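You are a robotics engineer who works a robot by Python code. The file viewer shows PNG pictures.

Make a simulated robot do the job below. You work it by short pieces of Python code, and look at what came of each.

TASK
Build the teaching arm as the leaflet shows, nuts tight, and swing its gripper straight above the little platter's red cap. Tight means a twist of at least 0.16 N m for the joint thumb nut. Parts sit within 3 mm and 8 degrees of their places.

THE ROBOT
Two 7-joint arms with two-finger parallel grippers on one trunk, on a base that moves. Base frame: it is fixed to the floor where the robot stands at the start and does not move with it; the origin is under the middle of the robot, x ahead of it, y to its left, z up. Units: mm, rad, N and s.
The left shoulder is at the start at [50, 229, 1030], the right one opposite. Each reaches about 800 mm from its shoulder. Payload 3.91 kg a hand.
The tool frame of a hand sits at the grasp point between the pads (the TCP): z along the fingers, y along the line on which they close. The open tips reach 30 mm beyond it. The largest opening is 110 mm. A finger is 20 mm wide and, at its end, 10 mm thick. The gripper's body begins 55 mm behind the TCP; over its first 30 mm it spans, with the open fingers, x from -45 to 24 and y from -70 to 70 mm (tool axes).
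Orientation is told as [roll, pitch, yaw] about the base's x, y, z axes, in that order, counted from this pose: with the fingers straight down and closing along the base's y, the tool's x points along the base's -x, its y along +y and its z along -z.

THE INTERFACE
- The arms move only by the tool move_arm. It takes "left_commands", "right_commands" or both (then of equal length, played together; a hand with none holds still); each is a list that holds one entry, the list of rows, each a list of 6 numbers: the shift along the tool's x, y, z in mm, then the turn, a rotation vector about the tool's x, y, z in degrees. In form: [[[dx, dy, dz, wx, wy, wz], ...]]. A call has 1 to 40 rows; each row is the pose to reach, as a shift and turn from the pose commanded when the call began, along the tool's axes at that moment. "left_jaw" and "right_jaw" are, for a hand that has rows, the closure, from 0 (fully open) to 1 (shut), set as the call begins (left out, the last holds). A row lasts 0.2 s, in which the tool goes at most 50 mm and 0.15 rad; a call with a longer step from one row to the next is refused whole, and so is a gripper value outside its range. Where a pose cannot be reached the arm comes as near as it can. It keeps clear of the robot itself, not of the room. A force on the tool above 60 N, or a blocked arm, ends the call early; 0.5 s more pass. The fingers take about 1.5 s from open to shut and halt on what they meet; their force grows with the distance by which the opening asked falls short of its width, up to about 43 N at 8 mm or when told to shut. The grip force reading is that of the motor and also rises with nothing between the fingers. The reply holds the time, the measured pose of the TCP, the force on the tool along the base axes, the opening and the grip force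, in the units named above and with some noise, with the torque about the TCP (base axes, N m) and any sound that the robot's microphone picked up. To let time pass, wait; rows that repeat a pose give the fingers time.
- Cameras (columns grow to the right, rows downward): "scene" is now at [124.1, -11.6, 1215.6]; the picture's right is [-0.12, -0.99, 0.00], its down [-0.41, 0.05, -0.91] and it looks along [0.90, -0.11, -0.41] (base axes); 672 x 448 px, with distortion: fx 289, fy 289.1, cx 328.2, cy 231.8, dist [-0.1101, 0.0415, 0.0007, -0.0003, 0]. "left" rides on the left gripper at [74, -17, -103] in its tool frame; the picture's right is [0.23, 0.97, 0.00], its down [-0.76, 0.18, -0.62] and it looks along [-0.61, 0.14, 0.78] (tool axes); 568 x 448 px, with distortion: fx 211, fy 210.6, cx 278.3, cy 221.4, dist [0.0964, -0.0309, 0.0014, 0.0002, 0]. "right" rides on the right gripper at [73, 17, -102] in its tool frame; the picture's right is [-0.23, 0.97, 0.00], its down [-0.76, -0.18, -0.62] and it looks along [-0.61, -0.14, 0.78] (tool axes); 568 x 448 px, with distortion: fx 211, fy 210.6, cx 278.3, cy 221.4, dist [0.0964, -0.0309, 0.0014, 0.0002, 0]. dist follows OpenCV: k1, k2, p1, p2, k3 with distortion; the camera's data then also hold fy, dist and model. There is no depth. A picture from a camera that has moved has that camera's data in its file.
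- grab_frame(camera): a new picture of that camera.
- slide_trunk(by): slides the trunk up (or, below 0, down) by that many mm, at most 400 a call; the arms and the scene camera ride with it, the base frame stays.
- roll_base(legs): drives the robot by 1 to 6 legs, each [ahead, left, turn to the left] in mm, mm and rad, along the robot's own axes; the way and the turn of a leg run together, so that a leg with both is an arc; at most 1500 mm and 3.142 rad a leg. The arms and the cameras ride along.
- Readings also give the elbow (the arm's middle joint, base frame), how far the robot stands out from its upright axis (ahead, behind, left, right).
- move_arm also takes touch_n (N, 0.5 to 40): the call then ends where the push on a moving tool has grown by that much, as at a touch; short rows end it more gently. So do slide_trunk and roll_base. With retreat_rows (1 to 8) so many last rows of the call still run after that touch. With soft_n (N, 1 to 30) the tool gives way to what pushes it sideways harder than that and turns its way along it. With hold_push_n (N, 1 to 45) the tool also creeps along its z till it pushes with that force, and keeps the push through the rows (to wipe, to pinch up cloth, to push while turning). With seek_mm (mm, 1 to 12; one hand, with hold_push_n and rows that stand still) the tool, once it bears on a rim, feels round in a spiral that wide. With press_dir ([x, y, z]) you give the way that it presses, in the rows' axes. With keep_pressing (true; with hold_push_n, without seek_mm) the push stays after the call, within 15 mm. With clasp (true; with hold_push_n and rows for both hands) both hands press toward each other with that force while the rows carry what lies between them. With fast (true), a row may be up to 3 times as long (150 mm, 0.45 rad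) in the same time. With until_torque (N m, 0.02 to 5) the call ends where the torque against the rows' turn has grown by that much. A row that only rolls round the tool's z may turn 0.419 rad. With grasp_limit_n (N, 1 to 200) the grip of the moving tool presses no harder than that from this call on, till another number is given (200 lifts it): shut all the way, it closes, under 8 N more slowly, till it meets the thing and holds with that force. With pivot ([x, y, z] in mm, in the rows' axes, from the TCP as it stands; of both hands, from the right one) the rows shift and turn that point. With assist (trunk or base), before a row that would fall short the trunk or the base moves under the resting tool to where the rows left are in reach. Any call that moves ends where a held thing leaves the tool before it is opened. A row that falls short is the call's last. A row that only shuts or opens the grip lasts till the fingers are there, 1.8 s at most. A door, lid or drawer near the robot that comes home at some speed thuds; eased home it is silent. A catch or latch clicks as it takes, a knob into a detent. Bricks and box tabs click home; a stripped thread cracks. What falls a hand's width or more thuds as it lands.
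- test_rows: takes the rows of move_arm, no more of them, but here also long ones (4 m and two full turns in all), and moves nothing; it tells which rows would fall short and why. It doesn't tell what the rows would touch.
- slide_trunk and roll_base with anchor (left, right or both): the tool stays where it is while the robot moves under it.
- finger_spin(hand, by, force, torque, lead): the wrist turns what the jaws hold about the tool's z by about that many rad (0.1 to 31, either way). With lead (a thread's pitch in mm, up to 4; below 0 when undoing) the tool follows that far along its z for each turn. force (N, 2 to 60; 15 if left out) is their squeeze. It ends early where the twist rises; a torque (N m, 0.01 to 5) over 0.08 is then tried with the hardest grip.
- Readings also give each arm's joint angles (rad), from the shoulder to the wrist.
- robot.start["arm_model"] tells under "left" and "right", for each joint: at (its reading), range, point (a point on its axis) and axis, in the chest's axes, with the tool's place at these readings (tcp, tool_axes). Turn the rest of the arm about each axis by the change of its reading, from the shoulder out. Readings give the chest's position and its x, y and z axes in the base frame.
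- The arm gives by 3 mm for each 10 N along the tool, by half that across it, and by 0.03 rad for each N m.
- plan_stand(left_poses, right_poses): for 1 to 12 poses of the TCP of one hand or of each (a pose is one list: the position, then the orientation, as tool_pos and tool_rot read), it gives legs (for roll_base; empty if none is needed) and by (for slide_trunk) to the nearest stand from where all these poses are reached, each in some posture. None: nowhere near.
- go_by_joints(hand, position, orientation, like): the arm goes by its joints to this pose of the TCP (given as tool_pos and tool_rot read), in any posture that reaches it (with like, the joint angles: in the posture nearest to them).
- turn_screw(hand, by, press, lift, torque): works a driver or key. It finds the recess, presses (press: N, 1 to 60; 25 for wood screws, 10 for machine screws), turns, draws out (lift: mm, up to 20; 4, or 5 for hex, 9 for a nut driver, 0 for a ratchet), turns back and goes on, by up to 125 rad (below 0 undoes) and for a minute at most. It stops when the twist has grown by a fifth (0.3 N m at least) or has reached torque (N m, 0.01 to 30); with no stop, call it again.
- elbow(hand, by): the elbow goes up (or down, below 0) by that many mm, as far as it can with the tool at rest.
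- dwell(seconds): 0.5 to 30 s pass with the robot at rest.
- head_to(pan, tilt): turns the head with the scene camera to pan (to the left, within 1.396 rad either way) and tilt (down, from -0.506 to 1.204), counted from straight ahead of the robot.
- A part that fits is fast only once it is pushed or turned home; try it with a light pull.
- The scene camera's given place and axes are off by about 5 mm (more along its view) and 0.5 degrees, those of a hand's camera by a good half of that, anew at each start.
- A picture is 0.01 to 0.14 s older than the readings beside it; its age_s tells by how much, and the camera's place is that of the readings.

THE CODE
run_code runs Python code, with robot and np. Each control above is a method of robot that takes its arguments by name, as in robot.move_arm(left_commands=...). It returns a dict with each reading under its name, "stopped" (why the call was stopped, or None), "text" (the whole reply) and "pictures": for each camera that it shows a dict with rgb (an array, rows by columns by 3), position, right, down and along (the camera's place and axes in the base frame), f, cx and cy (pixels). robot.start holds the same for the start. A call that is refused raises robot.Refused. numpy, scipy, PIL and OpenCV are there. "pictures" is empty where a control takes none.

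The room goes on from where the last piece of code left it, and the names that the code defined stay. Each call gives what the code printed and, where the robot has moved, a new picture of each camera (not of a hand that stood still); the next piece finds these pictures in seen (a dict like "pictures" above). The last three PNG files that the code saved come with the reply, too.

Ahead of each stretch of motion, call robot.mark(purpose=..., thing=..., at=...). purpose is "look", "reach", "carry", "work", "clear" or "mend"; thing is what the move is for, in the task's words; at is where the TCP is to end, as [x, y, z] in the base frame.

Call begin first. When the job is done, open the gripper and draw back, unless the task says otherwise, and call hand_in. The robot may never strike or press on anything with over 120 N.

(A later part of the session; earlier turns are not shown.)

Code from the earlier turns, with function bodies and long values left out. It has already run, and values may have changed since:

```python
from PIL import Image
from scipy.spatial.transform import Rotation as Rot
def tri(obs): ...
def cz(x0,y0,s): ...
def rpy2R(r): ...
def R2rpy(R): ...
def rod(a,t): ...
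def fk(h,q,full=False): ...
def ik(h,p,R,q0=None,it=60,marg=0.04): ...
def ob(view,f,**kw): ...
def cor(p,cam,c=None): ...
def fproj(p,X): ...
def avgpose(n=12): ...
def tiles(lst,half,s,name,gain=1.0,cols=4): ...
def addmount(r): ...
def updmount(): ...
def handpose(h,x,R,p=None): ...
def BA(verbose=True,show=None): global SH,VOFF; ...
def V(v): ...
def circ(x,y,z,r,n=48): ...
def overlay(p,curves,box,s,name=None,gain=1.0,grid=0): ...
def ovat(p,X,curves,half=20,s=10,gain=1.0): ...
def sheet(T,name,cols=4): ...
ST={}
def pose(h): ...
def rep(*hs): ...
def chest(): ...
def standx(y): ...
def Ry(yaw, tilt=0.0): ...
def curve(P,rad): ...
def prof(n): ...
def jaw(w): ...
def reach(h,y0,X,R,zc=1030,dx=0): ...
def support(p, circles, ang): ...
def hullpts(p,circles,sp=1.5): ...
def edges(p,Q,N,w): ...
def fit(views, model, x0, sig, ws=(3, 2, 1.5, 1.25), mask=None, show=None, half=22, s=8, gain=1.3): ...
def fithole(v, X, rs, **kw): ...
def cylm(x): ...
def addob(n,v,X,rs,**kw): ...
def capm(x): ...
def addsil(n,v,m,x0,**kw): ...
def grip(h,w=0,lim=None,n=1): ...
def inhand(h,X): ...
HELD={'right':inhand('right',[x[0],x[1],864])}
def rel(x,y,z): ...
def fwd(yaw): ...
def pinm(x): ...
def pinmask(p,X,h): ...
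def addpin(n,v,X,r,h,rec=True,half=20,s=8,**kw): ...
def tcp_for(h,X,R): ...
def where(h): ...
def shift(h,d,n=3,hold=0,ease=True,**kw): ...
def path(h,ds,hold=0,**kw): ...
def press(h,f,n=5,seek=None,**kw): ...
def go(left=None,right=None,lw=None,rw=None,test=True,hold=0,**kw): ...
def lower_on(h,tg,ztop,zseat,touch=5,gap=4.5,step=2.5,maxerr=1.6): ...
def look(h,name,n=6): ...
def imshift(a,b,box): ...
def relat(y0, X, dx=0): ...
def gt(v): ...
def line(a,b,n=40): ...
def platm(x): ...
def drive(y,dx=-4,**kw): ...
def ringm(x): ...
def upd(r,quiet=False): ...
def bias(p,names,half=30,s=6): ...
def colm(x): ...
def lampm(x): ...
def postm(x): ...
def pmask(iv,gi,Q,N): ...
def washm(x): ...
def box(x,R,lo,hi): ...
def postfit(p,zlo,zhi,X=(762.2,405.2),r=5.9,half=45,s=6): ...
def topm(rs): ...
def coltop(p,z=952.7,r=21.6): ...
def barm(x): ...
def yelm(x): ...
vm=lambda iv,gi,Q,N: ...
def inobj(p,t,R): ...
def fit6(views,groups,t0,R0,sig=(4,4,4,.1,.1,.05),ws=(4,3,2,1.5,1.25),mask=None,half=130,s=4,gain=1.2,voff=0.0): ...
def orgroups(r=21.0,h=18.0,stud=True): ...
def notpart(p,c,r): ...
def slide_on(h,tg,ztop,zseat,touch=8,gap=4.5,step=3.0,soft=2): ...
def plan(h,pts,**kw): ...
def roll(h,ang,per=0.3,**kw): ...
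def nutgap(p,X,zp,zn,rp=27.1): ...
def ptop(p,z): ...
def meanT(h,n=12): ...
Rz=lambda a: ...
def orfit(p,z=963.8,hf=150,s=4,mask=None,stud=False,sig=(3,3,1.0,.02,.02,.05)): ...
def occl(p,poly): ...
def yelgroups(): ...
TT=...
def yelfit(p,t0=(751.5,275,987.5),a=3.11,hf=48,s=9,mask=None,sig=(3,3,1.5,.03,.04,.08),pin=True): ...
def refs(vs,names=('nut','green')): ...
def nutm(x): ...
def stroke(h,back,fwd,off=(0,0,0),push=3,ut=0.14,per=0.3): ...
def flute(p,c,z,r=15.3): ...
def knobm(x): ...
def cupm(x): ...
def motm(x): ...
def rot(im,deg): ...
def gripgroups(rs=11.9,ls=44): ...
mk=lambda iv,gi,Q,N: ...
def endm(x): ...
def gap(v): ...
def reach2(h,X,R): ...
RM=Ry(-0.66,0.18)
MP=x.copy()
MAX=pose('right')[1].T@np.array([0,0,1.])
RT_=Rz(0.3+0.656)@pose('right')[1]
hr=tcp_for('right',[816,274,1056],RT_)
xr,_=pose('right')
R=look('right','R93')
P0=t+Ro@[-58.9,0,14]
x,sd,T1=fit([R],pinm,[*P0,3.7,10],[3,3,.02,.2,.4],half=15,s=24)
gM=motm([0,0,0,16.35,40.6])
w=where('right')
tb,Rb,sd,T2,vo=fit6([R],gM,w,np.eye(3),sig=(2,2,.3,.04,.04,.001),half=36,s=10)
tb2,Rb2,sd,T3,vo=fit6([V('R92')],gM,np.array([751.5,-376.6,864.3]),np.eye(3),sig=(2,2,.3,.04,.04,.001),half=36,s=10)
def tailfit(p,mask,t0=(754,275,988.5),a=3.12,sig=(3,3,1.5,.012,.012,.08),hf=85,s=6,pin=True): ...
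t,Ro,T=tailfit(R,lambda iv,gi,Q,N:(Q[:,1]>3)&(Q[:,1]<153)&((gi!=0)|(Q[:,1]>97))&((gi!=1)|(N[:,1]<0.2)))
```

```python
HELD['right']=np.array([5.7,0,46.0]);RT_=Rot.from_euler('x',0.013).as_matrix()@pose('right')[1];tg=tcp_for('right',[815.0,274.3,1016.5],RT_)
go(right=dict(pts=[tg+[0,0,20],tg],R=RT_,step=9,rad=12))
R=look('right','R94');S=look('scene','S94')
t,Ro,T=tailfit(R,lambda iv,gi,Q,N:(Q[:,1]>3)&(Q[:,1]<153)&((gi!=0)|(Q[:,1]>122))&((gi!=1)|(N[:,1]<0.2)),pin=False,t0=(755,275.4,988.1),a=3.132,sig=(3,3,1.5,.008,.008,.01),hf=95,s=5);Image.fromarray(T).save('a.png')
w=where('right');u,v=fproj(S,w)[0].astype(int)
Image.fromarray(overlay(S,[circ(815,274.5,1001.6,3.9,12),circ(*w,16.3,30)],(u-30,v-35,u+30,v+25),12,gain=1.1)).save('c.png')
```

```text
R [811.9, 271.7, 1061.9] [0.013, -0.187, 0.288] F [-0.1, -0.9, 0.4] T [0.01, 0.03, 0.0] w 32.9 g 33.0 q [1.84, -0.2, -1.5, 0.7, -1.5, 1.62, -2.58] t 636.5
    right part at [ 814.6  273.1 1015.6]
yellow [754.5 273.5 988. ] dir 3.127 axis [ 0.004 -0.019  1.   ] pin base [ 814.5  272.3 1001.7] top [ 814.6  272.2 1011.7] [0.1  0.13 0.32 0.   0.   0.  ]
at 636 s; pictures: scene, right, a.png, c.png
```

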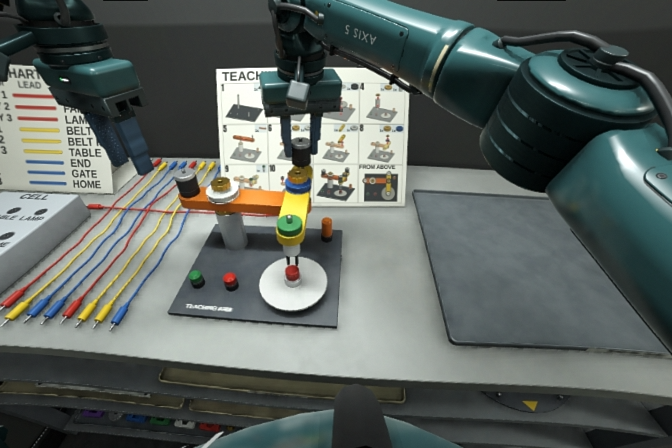

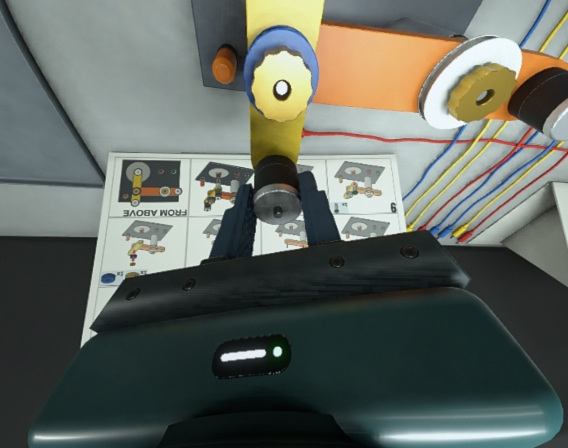

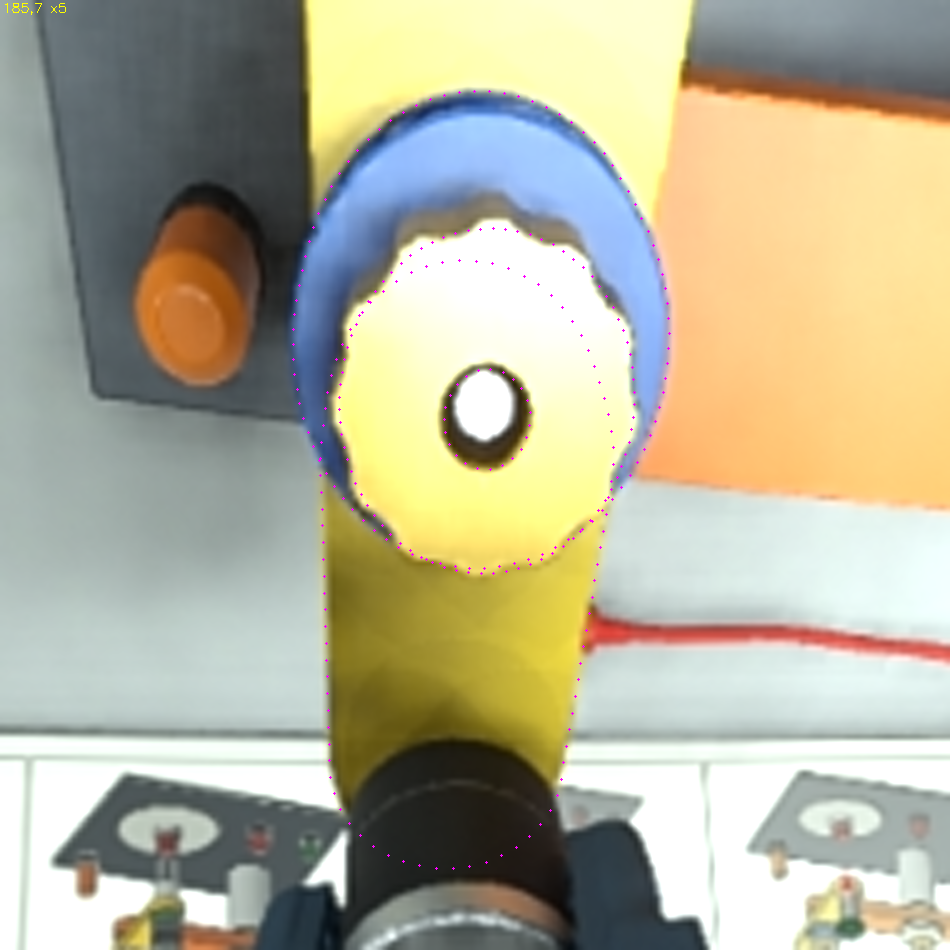

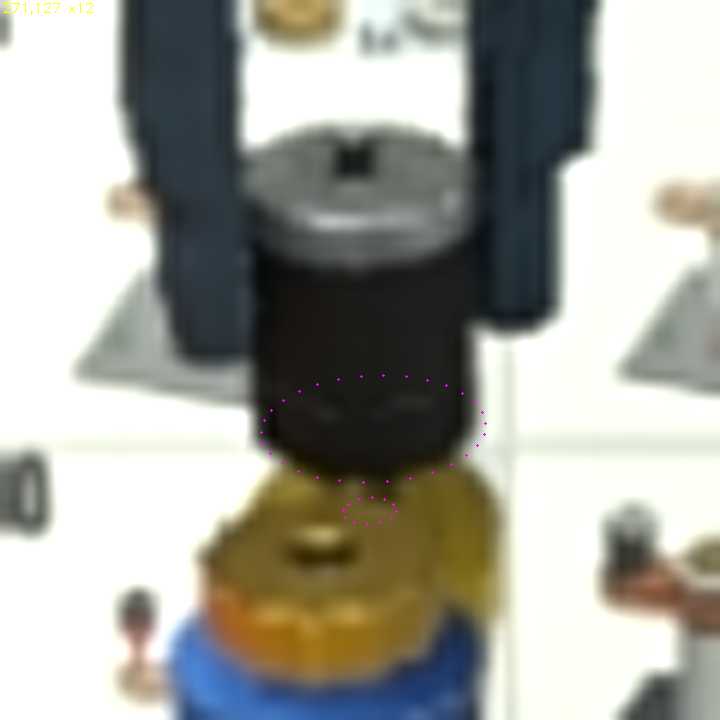

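```python
e=np.array([0,-0.9,0]);r=path('right',[e+[0,0.013*z,-z] for z in np.arange(1.5,23,2.0)],touch_n=5)
R=look('right','R95');S=look('scene','S95')
t,Ro,T=tailfit(R,lambda iv,gi,Q,N:(Q[:,1]>3)&(Q[:,1]<160)&((gi!=0)|(Q[:,1]>135))&((gi!=1)|(N[:,1]<0.2)),pin=False,t0=(755,274,988.1),a=3.127,sig=(3,3,1.5,.012,.012,.02),hf=95,s=5)
print('motor bottom over link',(Ro.T@(where('right')-t)-[-60,0,14]).round(1));Image.fromarray(T).save('a.png')
```

```text
!! stopped in row 5 (right hand): the force on the tool changed by as much as was asked; the commanded pose now lies on the row's line, as far along as the tool got []
R [813.3, 272.6, 1060.2] [0.015, -0.187, 0.29] F [-0.1, 0.1, 2.0] T [0.01, 0.0, -0.02] w 32.9 g 33.6 q [1.84, -0.2, -1.5, 0.71, -1.5, 1.61, -2.57] t 637.9
   part at [ 815.9  274.1 1013.9]
yellow [755.8 275.3 987.6] dir 3.12 axis [ 0.008 -0.026  1.   ] pin base [ 815.9  273.6 1001.1] top [ 815.9  273.3 1011.1] [0.11 0.14 0.31 0.   0.   0.  ]
motor bottom over link [ 0.1 -0.8 12.8]
at 638 s; pictures: scene, a.png
```

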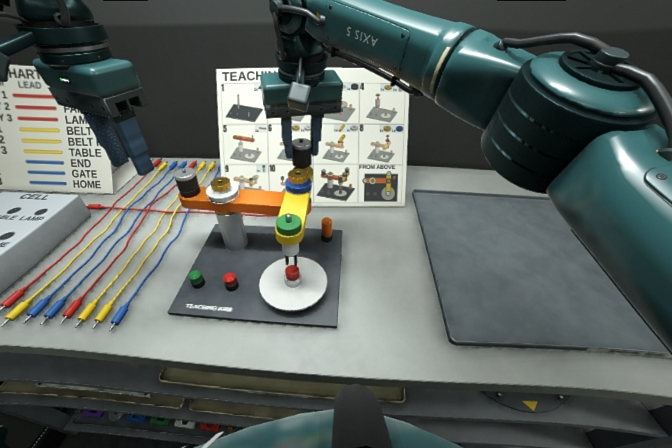

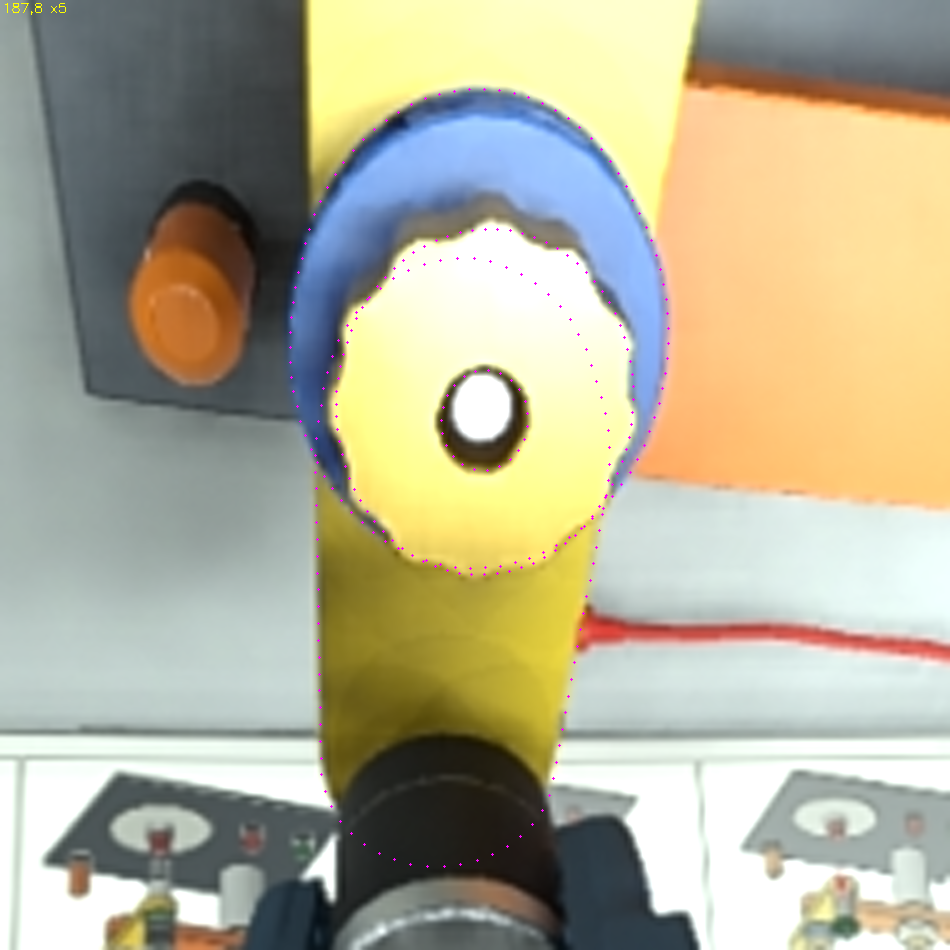

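```python
from scipy.optimize import least_squares
def pinrel(v,t0,a,mask=None):
    p=V(v);out=[]
    for dz in (-2,0,2):
        x,sd,T=fit([p],topm(0),[t0[0],t0[1],t0[2]+40,15.35,4.5],[3,3,.01,.05,.3],half=40,s=5)
        P=np.array(t0)+[-59*np.cos(a),-59*np.sin(a),14+dz]
        y,sd,T1=fit([p],pinm,[*P,3.9,10],[3,3,.01,.15,1.5],half=15,s=16,ws=(4,3,2,1.5,1.25));out.append((dz,round(float(np.linalg.norm(y[:2]-x[:2])),1),round(y[3],1),round(y[4],1)))
        if dz==0: TT.append(T1[0])
    print(v,out)
TT=[]
pinrel('R75',(746.5,275,987.6),1.845);pinrel('R76',(745.9,273.4,987.6),1.828);pinrel('R78',(753.2,273.6,987.6),3.1);pinrel('R93',(755,275,988.1),3.132)
sheet(TT,'a.png',4)
S=look('scene','S95');w=where('right');u,v=fproj(S,w)[0].astype(int)
x,sd,T=fit([S],motm,[*w,16.35,40.6],[3,3,3,.1,.1],half=30,s=12,mask=lambda iv,gi,Q,N:abs(N[:,1])>0.5);print(x.round(1),sd.round(1),w.round(1));Image.fromarray(T[0]).save('c.png')
```

```text
R75 [(-2, 57.8, np.float64(3.9), np.float64(8.1)), (0, 58.0, np.float64(3.8), np.float64(7.9)), (2, 58.1, np.float64(3.8), np.float64(7.7))]
R76 [(-2, 58.4, np.float64(4.0), np.float64(11.0)), (0, 57.2, np.float64(3.9), np.float64(10.8)), (2, 56.1, np.float64(3.9), np.float64(10.7))]
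R78 [(-2, 60.0, np.float64(3.9), np.float64(11.2)), (0, 58.5, np.float64(3.9), np.float64(10.9)), (2, 57.1, np.float64(3.9), np.float64(10.6))]
R93 [(-2, 59.9, np.float64(3.8), np.float64(10.3)), (0, 58.9, np.float64(3.8), np.float64(9.9)), (2, 58.0, np.float64(3.8), np.float64(9.8))]
[ 815.2  272.9 1013.1   16.3   40.6] [2.4 0.6 1.2 0.1 0.1] [ 815.9  274.1 1013.9]
at 638 s; pictures: a.png, c.png
```

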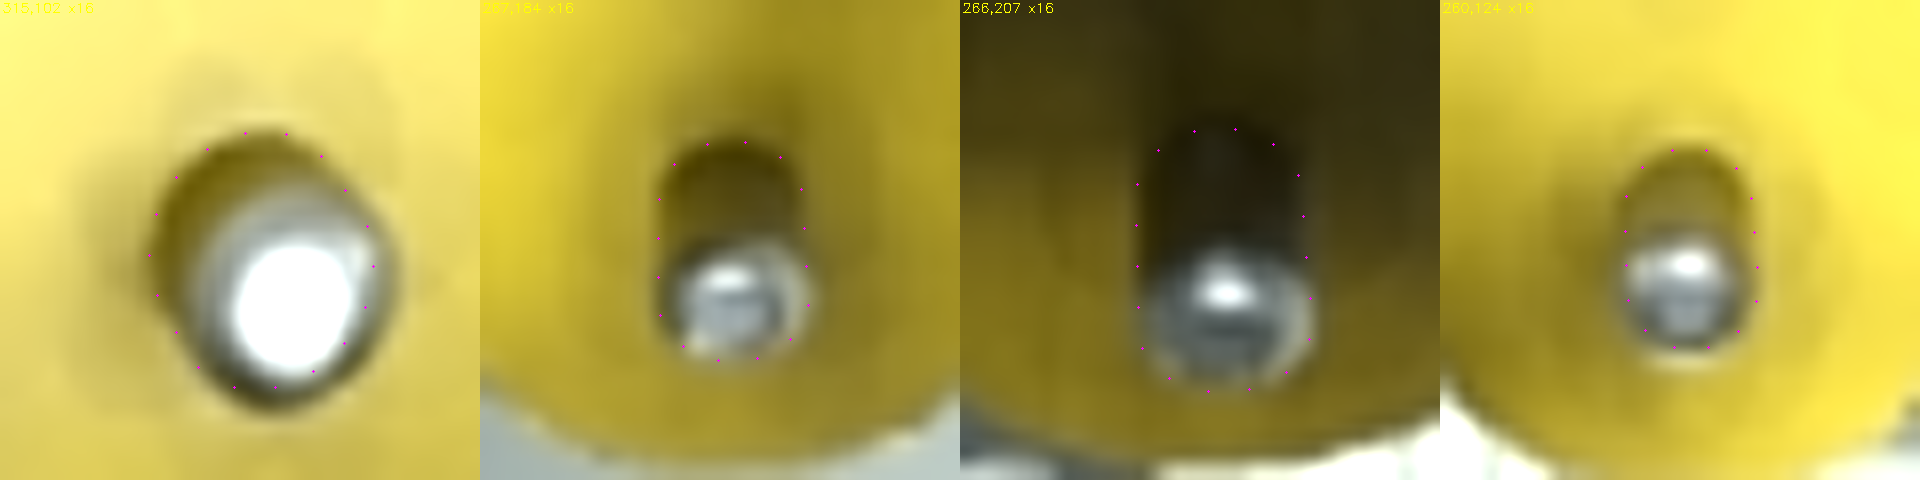

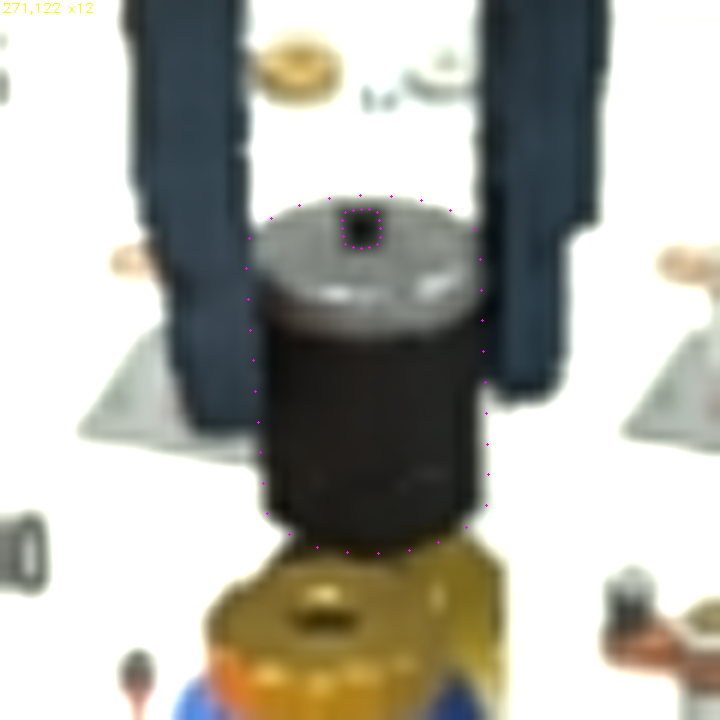

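```python
robot.mark(purpose='work',thing='second motor',at=[811.4,272,1047])
e=np.array([-1.9,-0.7,0]);path('right',[e*.3+[0,0,2.2],e+[0,0,2.0]])
r=path('right',[[0,0.013*z,-z] for z in np.arange(1.5,23,2.0)],touch_n=6)
R=look('right','R96');S=look('scene','S96')
t,Ro,T=tailfit(R,lambda iv,gi,Q,N:(Q[:,1]>3)&(Q[:,1]<160)&((gi!=0)|(Q[:,1]>135))&((gi!=1)|(N[:,1]<0.2)),pin=False,t0=(755,274,988.1),a=3.12,sig=(3,3,1.5,.012,.012,.02),hf=95,s=5)
print('motor bottom over link',(Ro.T@(where('right')-t)-[-58,0,14]).round(1));Image.fromarray(T).save('a.png')
```

```text
R [810.9, 270.9, 1061.9] [0.013, -0.185, 0.29] F [0.2, -1.3, 0.0] T [0.03, 0.01, -0.01] w 32.9 g 33.2 q [1.84, -0.18, -1.5, 0.73, -1.5, 1.62, -2.56] t 638.6
   part at [ 813.5  272.3 1015.6]
!! stopped in row 9 (right hand): the force on the tool changed by as much as was asked; the commanded pose now lies on the row's line, as far along as the tool got ['heard: snap']
R [810.5, 272.1, 1051.6] [0.022, -0.185, 0.287] F [0.6, 0.0, 1.9] T [0.04, -0.02, 0.0] w 32.9 g 33.1 q [1.82, -0.17, -1.51, 0.77, -1.51, 1.6, -2.54] t 640.9
   part at [ 813.   273.9 1005.3]
yellow [756.1 275.4 989.6] dir 3.127 axis [ 0.011 -0.026  1.   ] pin base [ 816.2  274.1 1002.9] top [ 816.3  273.9 1012.9] [0.11 0.14 0.3  0.   0.   0.  ]
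motor bottom over link [1.3 0.2 2.4]
at 641 s; pictures: scene, right, a.png
```

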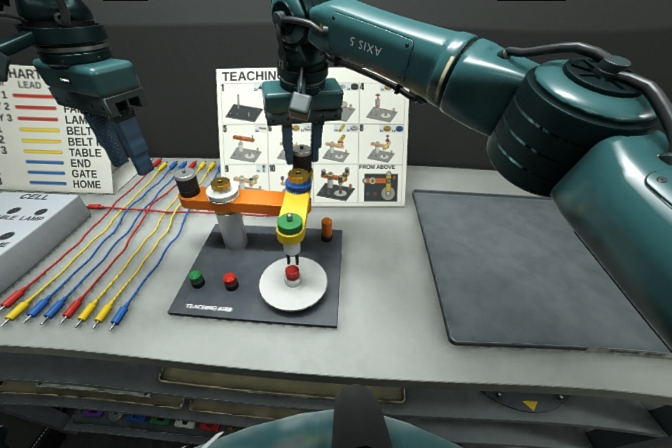

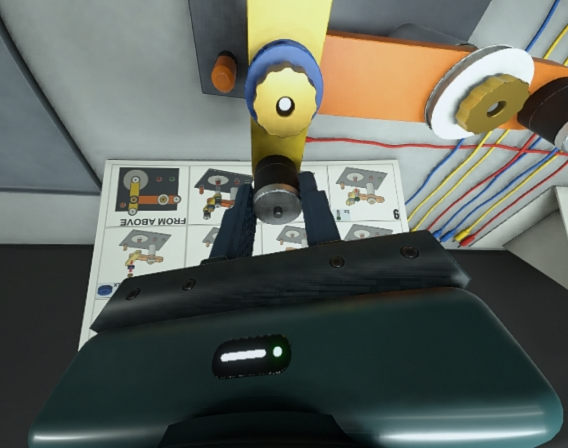

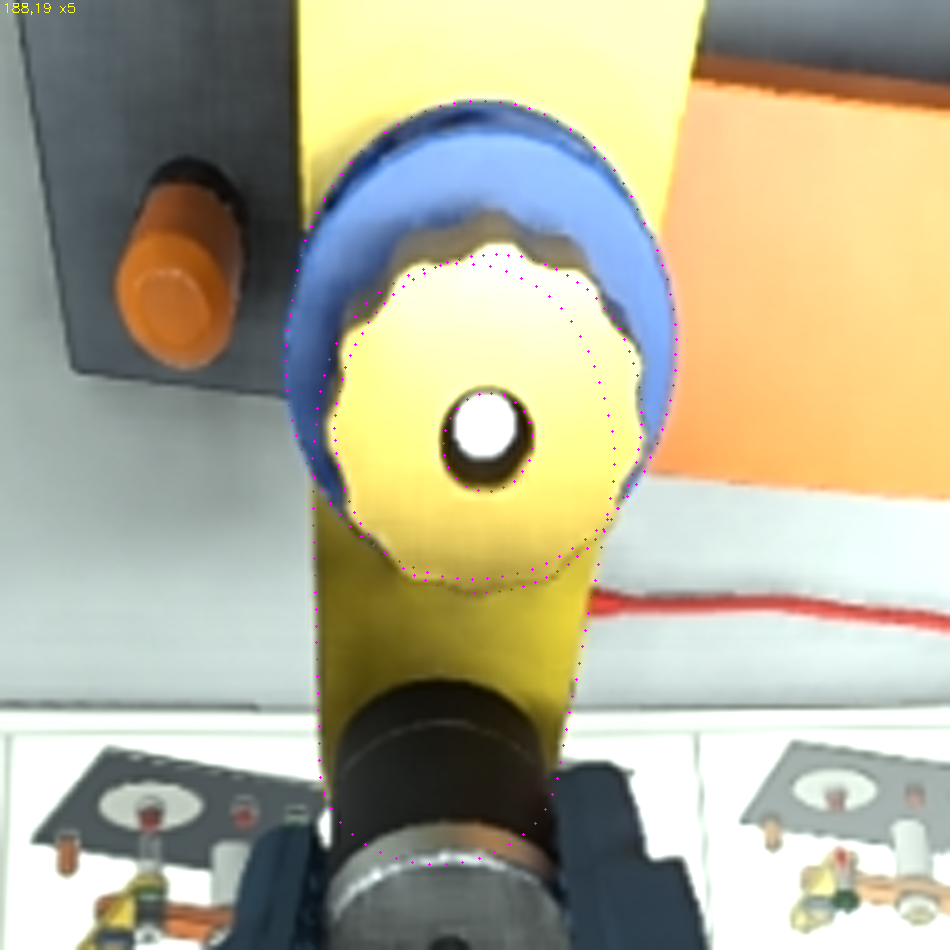

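```python
path('right',[[0,0,z] for z in (-2,-4.5,-4.5,-2,1,4,4,4)])
print(ST.get('right_mean force'))
R=look('right','R97')
t,Ro,T=tailfit(R,lambda iv,gi,Q,N:(Q[:,1]>3)&(Q[:,1]<160)&((gi!=0)|(Q[:,1]>135))&((gi!=1)|(N[:,1]<0.2)),pin=False,t0=(755,274,989),a=3.12,sig=(3,3,1.5,.012,.012,.02),hf=95,s=5)
print('motor bottom over link',(Ro.T@(where('right')-t)-[-58,0,14]).round(1))
Image.fromarray(np.hstack([overlay(V('R96'),[],(240,90,320,230),7,gain=1.2),overlay(R,[],(240,90,320,230),7,gain=1.2)])).save('c.png')
```

```text
R [812.3, 272.1, 1053.1] [0.011, -0.188, 0.291] F [0.2, 1.2, -4.6] T [0.07, -0.2, 0.0] w 32.9 g 34.2 q [1.83, -0.18, -1.51, 0.76, -1.51, 1.6, -2.55] t 642.5
   part at [ 815.   273.4 1006.8]
[-0.58, 0.76, -4.26]
yellow [758.2 275.3 985.4] dir 3.122 axis [-0.01  -0.013  1.   ] pin base [ 818.   273.9 1000. ] top [ 817.9  273.8 1010. ] [0.32 0.21 0.43 0.01 0.01 0.  ]
motor bottom over link [0.9 0.4 6.8]
at 643 s; pictures: scene, c.png
```

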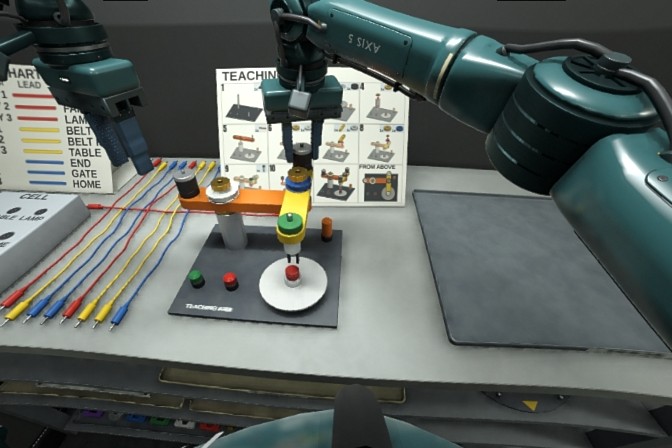

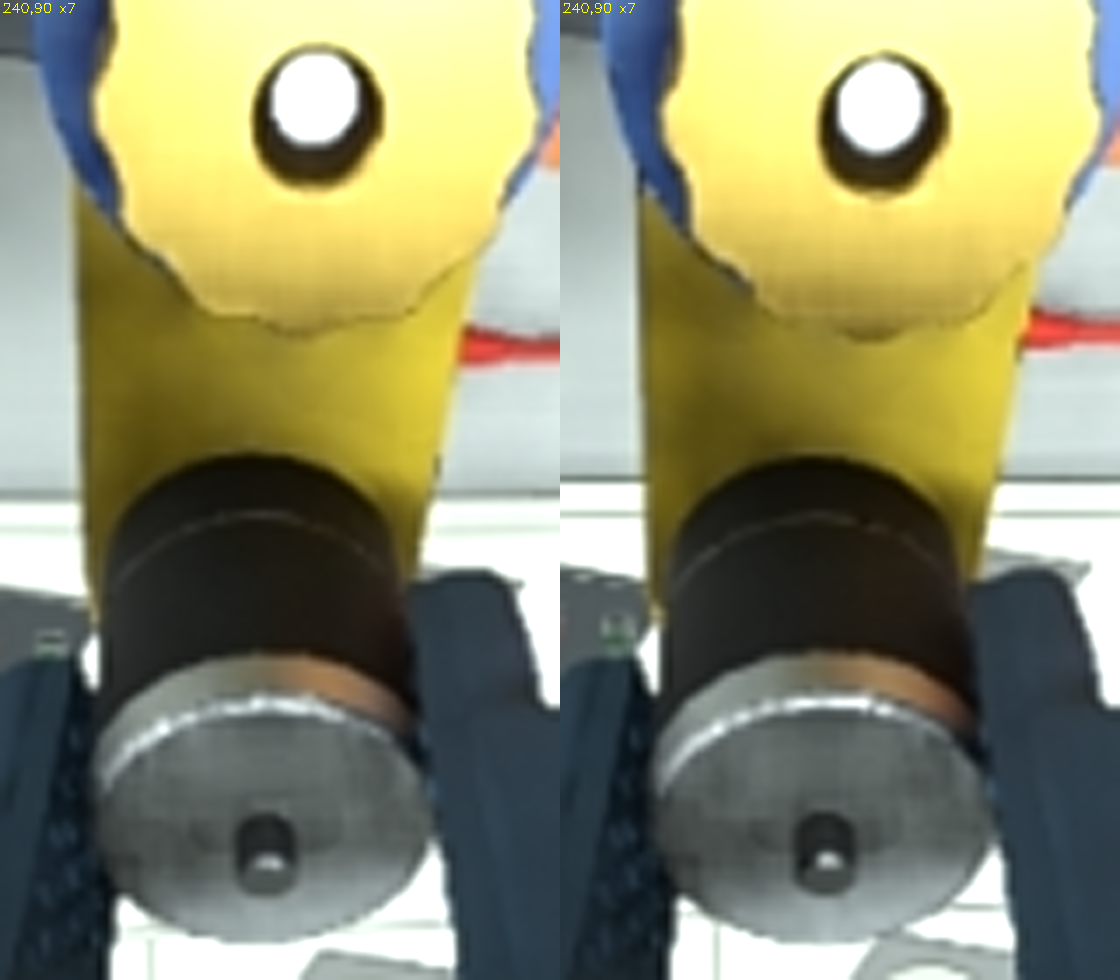

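```python
robot.mark(purpose='clear',thing='second motor',at=[806,270,1105])
upd(robot.move_arm(right_commands=[[[0,0,1.5,0,0,0]]*3],right_jaw=jaw(47)));rep('right');HELD['right']=None;xr,_=pose('right')
M2=np.array([697.9,-344.8]);hr=np.array([*M2,893+42])-RM[:,2]*17.5
robot.mark(purpose='reach',thing='last motor',at=[float(hr[0]),float(hr[1]),910])
go(right=dict(pts=[xr+[-4,0,55],[740,-120,1085],hr+[0,10,50],hr],R=RM,rad=35,step=42,turn=(0.15,0.85)))
R=look('right','R98');S=look('scene','S98');L=look('left','L98')
x,sd,T3=fit([R],motm,[*M2,863.6,16.35,40.6],[4,4,1,.1,.3],half=36,s=10);print('m2',x.round(1),sd.round(2));MP=x.copy()
Image.fromarray(np.hstack([T3[0],overlay(S,[],(250,135,370,315),4,gain=1.1)])).save('a.png')
```

```text
R [812.4, 272.1, 1053.5] [0.011, -0.187, 0.293] F [-0.5, 0.3, 0.3] T [0.02, 0.0, -0.01] w 46.7 g 0.1 q [1.83, -0.18, -1.51, 0.74, -1.51, 1.6, -2.56] t 643.2
R [695.2, -343.4, 948.2] [0.002, -0.173, -0.655] F [-0.2, -0.1, 0.4] T [-0.01, -0.01, 0.0] w 46.7 g 0.1 q [1.65, 1.29, -1.58, 1.38, -1.67, 1.51, -2.46] t 647.6
m2 [ 697.2 -344.2  864.7   16.4   40.7] [0.29 0.32 0.7  0.08 0.26]
at 648 s; pictures: scene, right, a.png
```

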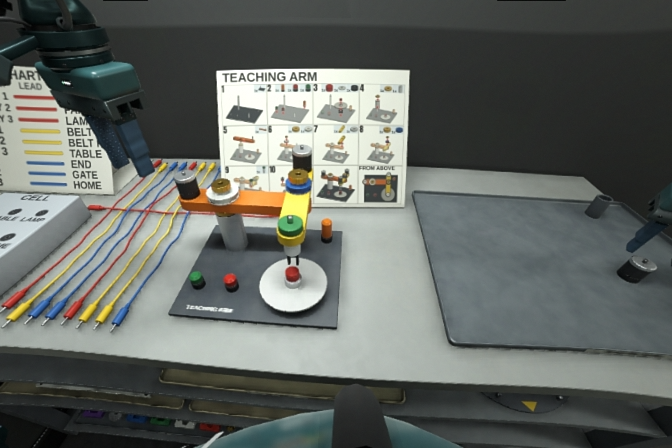

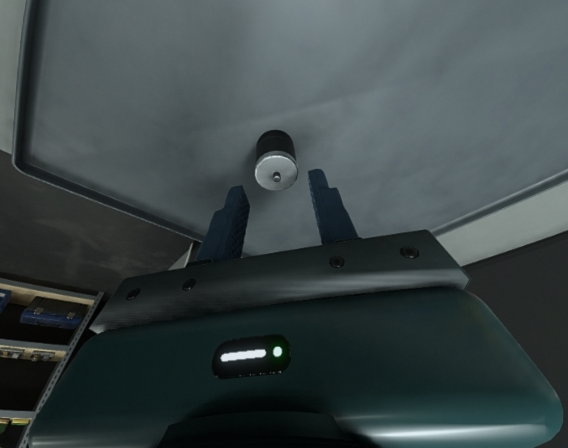

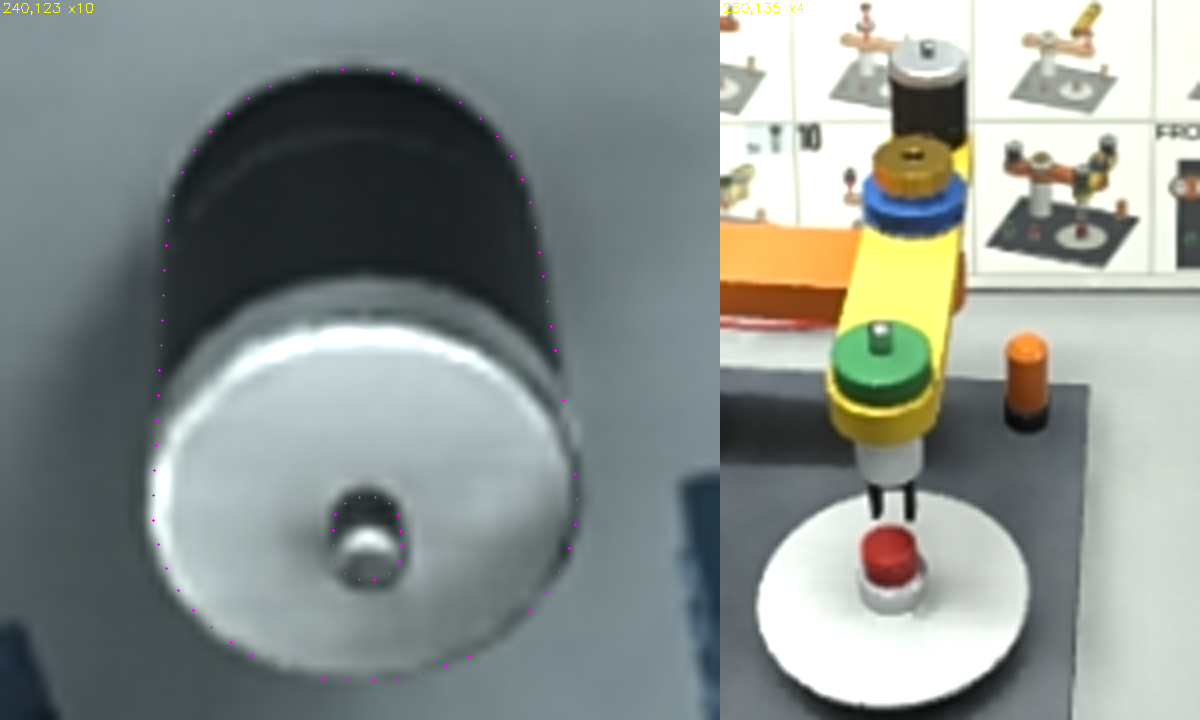

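```python
gr=np.array([MP[0],MP[1],MP[2]+29])-RM[:,2]*17.5
go(right=dict(pts=[gr+[0,0,18],gr],R=RM,step=9,rad=12),rw=43)
R=look('right','R99');x,sd,T3=fit([R],motm,[*MP[:3],16.35,40.6],[4,4,1.5,.1,.3],half=36,s=10);o=inhand('right',x[:3]+[0,0,29]);print('m2',x.round(1),o.round(1))
assert abs(o[1])<4 and abs(o[0])<4
r=upd(robot.move_arm(right_commands=[[[0,float(o[1]),0,0,0,0]]*5],right_jaw=1.0,grasp_limit_n=34));rep('right')
R=look('right','R100');x,sd,T3=fit([R],motm,[*x[:2],864.2,16.35,40.6],[4,4,1,.1,.3],half=36,s=10);print('m2',x.round(1),sd.round(2),inhand('right',x[:3]).round(1));HELD['right']=inhand('right',x[:3])
xr,Rr=pose('right');MAX=Rr.T@np.array([0,0,1.]);RT_=Rz(-0.05-ST['right_tool_rot'][2])@Rr;hr=tcp_for('right',[660,279,1066],RT_)
robot.mark(purpose='carry',thing='last motor to the top pin of the gripper',at=[float(v) for v in hr])
go(right=dict(pts=[xr+[0,0,95],[665,70,1114],hr],R=RT_,rad=70,step=42,turn=(0.2,0.95)))
R=look('right','R101');S=look('scene','S101');L=look('left','L101')
```

```text
R [694.4, -342.0, 913.4] [0.0, -0.187, -0.665] F [-0.4, 0.7, -0.2] T [0.04, -0.02, 0.0] w 43.0 g 0.0 q [1.58, 1.3, -1.6, 1.4, -1.69, 1.41, -2.42] t 649.3
m2 [ 697.  -344.1  865.4   16.4   40.4] [ 0.2 -0.  19.3]
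R [694.3, -342.0, 913.4] [0.0, -0.187, -0.665] F [0.0, 0.0, -0.8] T [0.03, 0.01, 0.01] w 33.1 g 31.8 q [1.58, 1.3, -1.6, 1.4, -1.69, 1.41, -2.42] t 650.9
m2 [ 697.3 -344.4  865.    16.4   40.6] [0.31 0.35 0.61 0.09 0.25] [ 5.2 -0.1 48.3]
R [656.0, 279.1, 1116.1] [0.002, -0.189, -0.053] F [-0.4, 0.6, -0.8] T [0.0, -0.02, 0.03] w 33.1 g 31.9 q [2.04, -0.01, -1.46, 1.41, -1.31, 1.72, -1.7] t 655.3
    right part at [ 660.   278.9 1067.7]
at 655 s; pictures: scene, right
```

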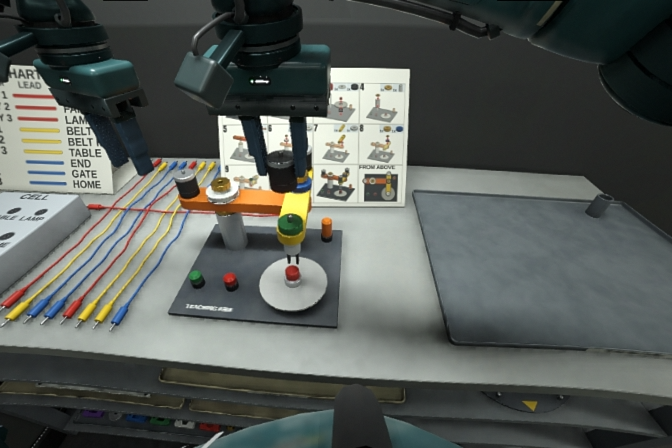

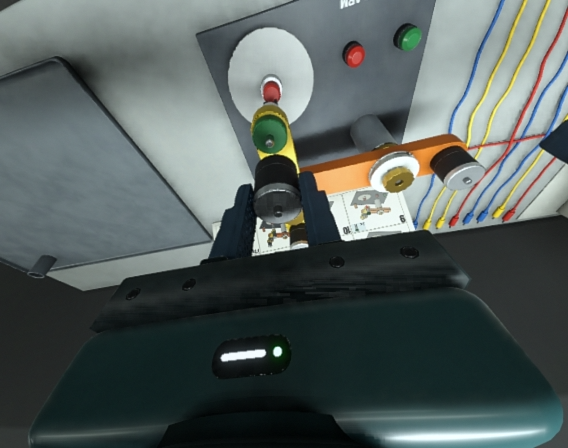

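```python
def knobm(x):
    X,Y,z0,r,h=x[:5];return [[(X,Y,z0,r-.6),(X,Y,z0+.6,r),(X,Y,z0+h-1,r),(X,Y,z0+h,r-1)],[(X,Y,z0+h,3.9),(X,Y,z0+h+9.3,3.9),(X,Y,z0+h+10.5,2.7)]]
k0=[655,277,1001,16.8,13.6];TT=[]
for n,p in (('R',R),('S',S),('L',L)):
    x,sd,T=fit([p],knobm,k0,[4,4,3 if n=='R' else .05,.05,.1],half=34,s=9,ws=(4,3,2,1.5,1.25));print(n,x.round(1),sd.round(2));TT+=T
x,sd,T=fit([R,S],knobm,k0,[4,4,3,.05,.1],half=34,s=9);print('R+S',x.round(1),sd.round(2));KP=x.copy()
w=where('right');x,sd,T=fit([R],motm,[*w,16.35,40.6],[2,2,2,.05,.1],half=34,s=9);print('motor R',x.round(1),sd.round(2),inhand('right',x[:3]).round(1));TT+=T
x,sd,T=fit([R,S],motm,[*w,16.35,40.6],[2,2,2,.05,.1],half=34,s=9);print('motor R+S',x.round(1),sd.round(2),inhand('right',x[:3]).round(1));TT+=T[1:]
sheet(TT,'a.png',3)
```

```text
R [660.7 274.9 998.3  16.8  13.6] [0.49 0.16 1.02 0.05 0.1 ]
S [ 656.7  274.7 1001.    16.8   13.5] [0.31 0.19 0.05 0.05 0.1 ]
L [ 657.9  275.2 1001.    16.7   13.4] [0.09 0.2  0.05 0.04 0.09]
R+S [660.7 275.  998.   16.8  13.6] [0.23 0.1  0.36 0.04 0.1 ]
motor R [ 660.2  278.9 1067.3   16.4   40.6] [0.35 0.11 0.43 0.05 0.1 ] [ 5.  -0.1 48.7]
motor R+S [ 661.1  278.6 1066.    16.4   40.6] [0.21 0.08 0.23 0.04 0.09] [ 4.4 -0.4 50.2]
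at 655 s; pictures: a.png
```

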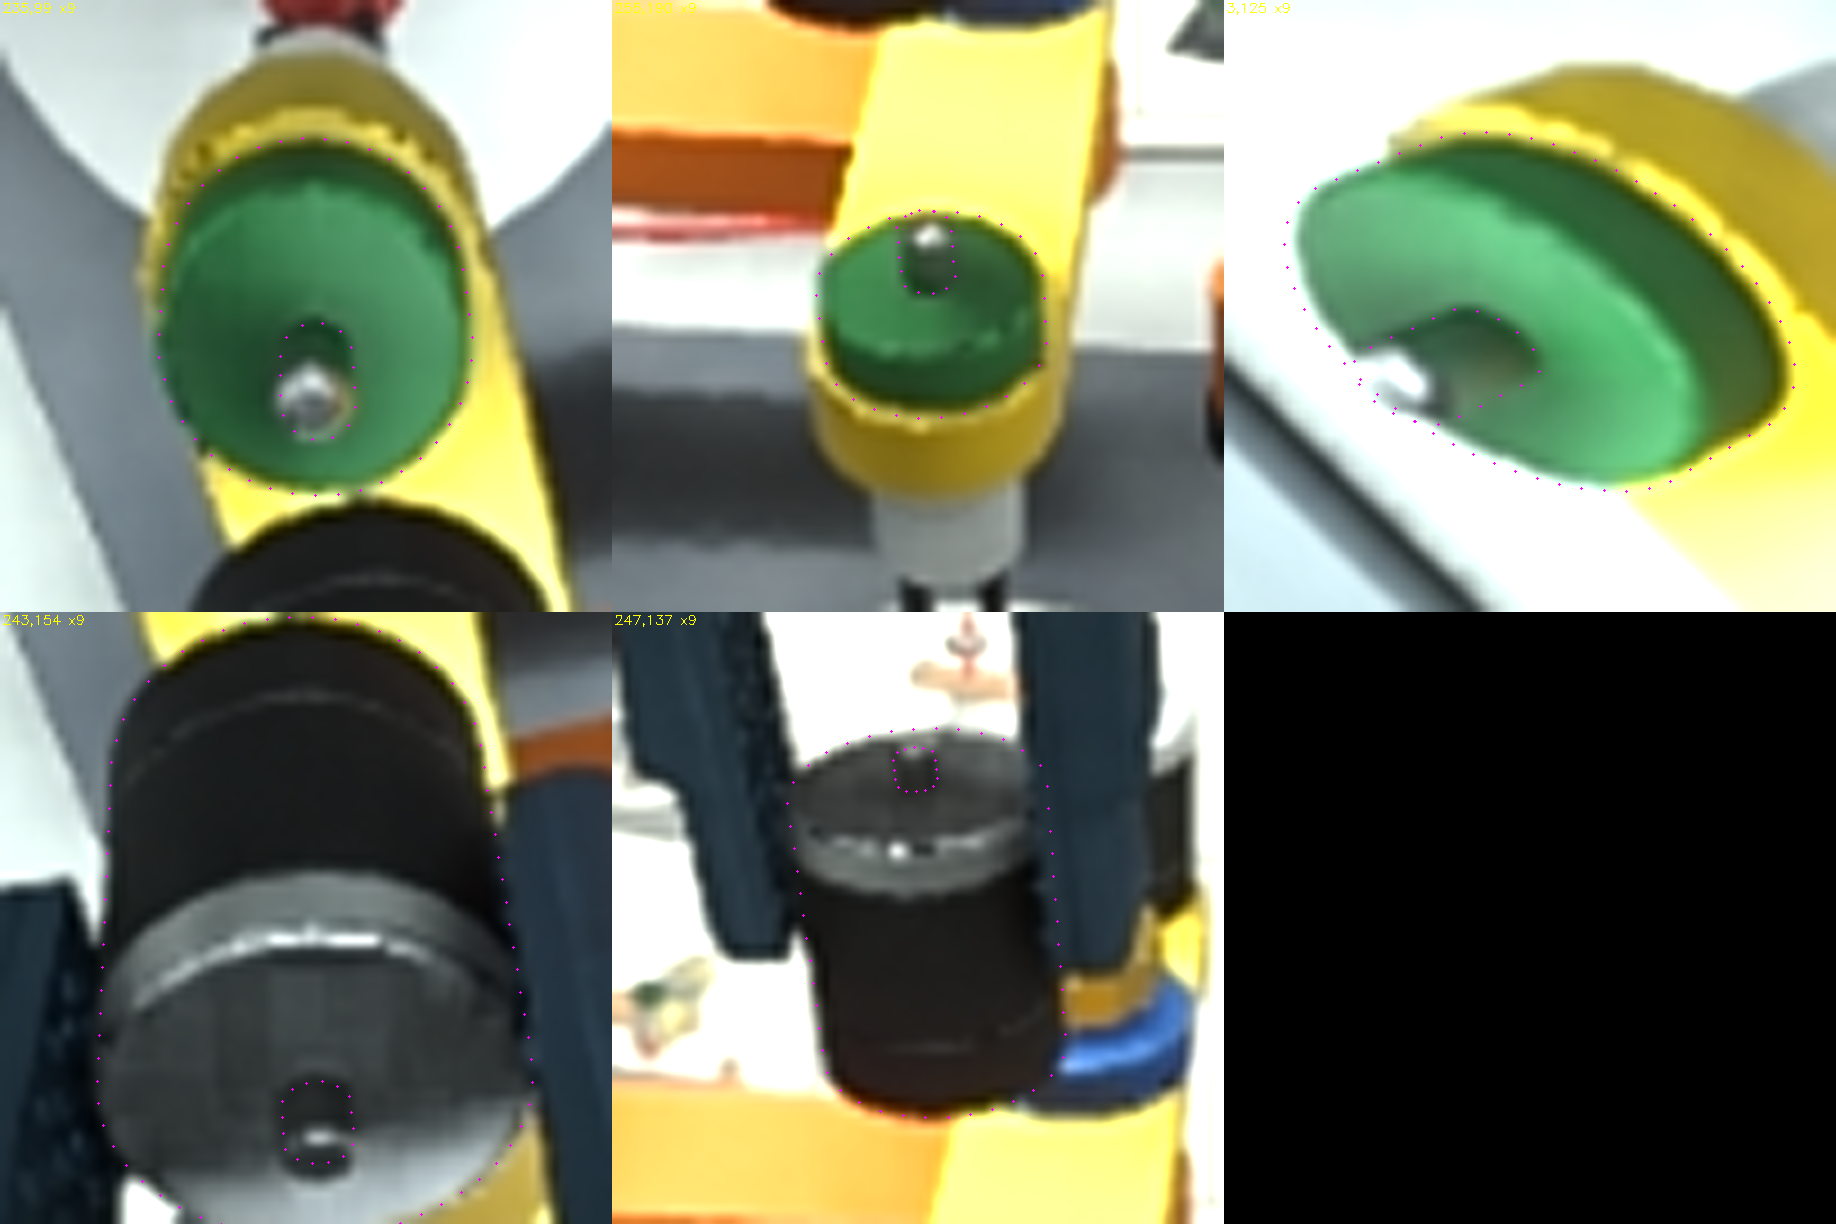

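```python
HELD['right']=np.array([4.9,-0.15,48.9]);xr,Rr=pose('right');RT_=Rot.from_euler('x',0.012).as_matrix()@Rr
tg=tcp_for('right',np.array([660.3,274.8,998.3+24.1+5]),RT_)
go(right=dict(pts=[tg+[0,0,18],tg],R=RT_,step=9,rad=12))
R=look('right','R102');S=look('scene','S102');L=look('left','L102');w=where('right');TT=[]
def kn2(x): return knobm(x)[:1]+[[(x[0],x[1],x[2]-14,19.1),(x[0],x[1],x[2]-.6,19.1)]]
for n,p,m,m2 in (('R',R,lambda iv,gi,Q,N:N[:,1]<-0.05,None),('S',S,lambda iv,gi,Q,N:N[:,1]>0.05,None),('L',L,lambda iv,gi,Q,N:(N[:,0]*.7-N[:,1]*.7>-.3)&((gi==0)|(N[:,1]<-.3)),lambda iv,gi,Q,N:(Q[:,0]>3)&(gi==0))):
    x,sd,T=fit([p],kn2,[660.3,274.9,998.3,16.8,13.6],[4,4,.05,.05,.1],half=40,s=7,ws=(4,3,2,1.5,1.25),mask=m);TT+=T
    y,sd2,T=fit([p],motm,[*w,16.35,40.6],[4,4,.05,.05,.1],half=40,s=7,ws=(4,3,2,1.5,1.25),mask=m2);TT+=T
    print(n,'knob',x[:3].round(1),'motor',y[:3].round(1),'knob-motor',(x[:2]-y[:2]).round(1))
sheet(TT[0::2]+TT[1::2],'a.png',3)
```

```text
R [656.3, 274.4, 1074.9] [0.011, -0.185, -0.053] F [-0.3, -0.6, -0.1] T [-0.01, -0.01, -0.03] w 33.1 g 32.2 q [1.98, 0.03, -1.52, 1.51, -1.35, 1.63, -1.66] t 657.2
    right part at [ 660.5  274.6 1025.9]
R knob [659.6 274.5 998.3] motor [ 660.4  274.5 1025.9] knob-motor [-0.8 -0. ]
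S knob [659.9 275.3 998.3] motor [ 659.5  274.3 1025.9] knob-motor [0.5 0.9]
L knob [658.5 271.8 998.3] motor [ 660.7  275.6 1025.9] knob-motor [-2.3 -3.8]
at 657 s; pictures: scene, right, a.png
```

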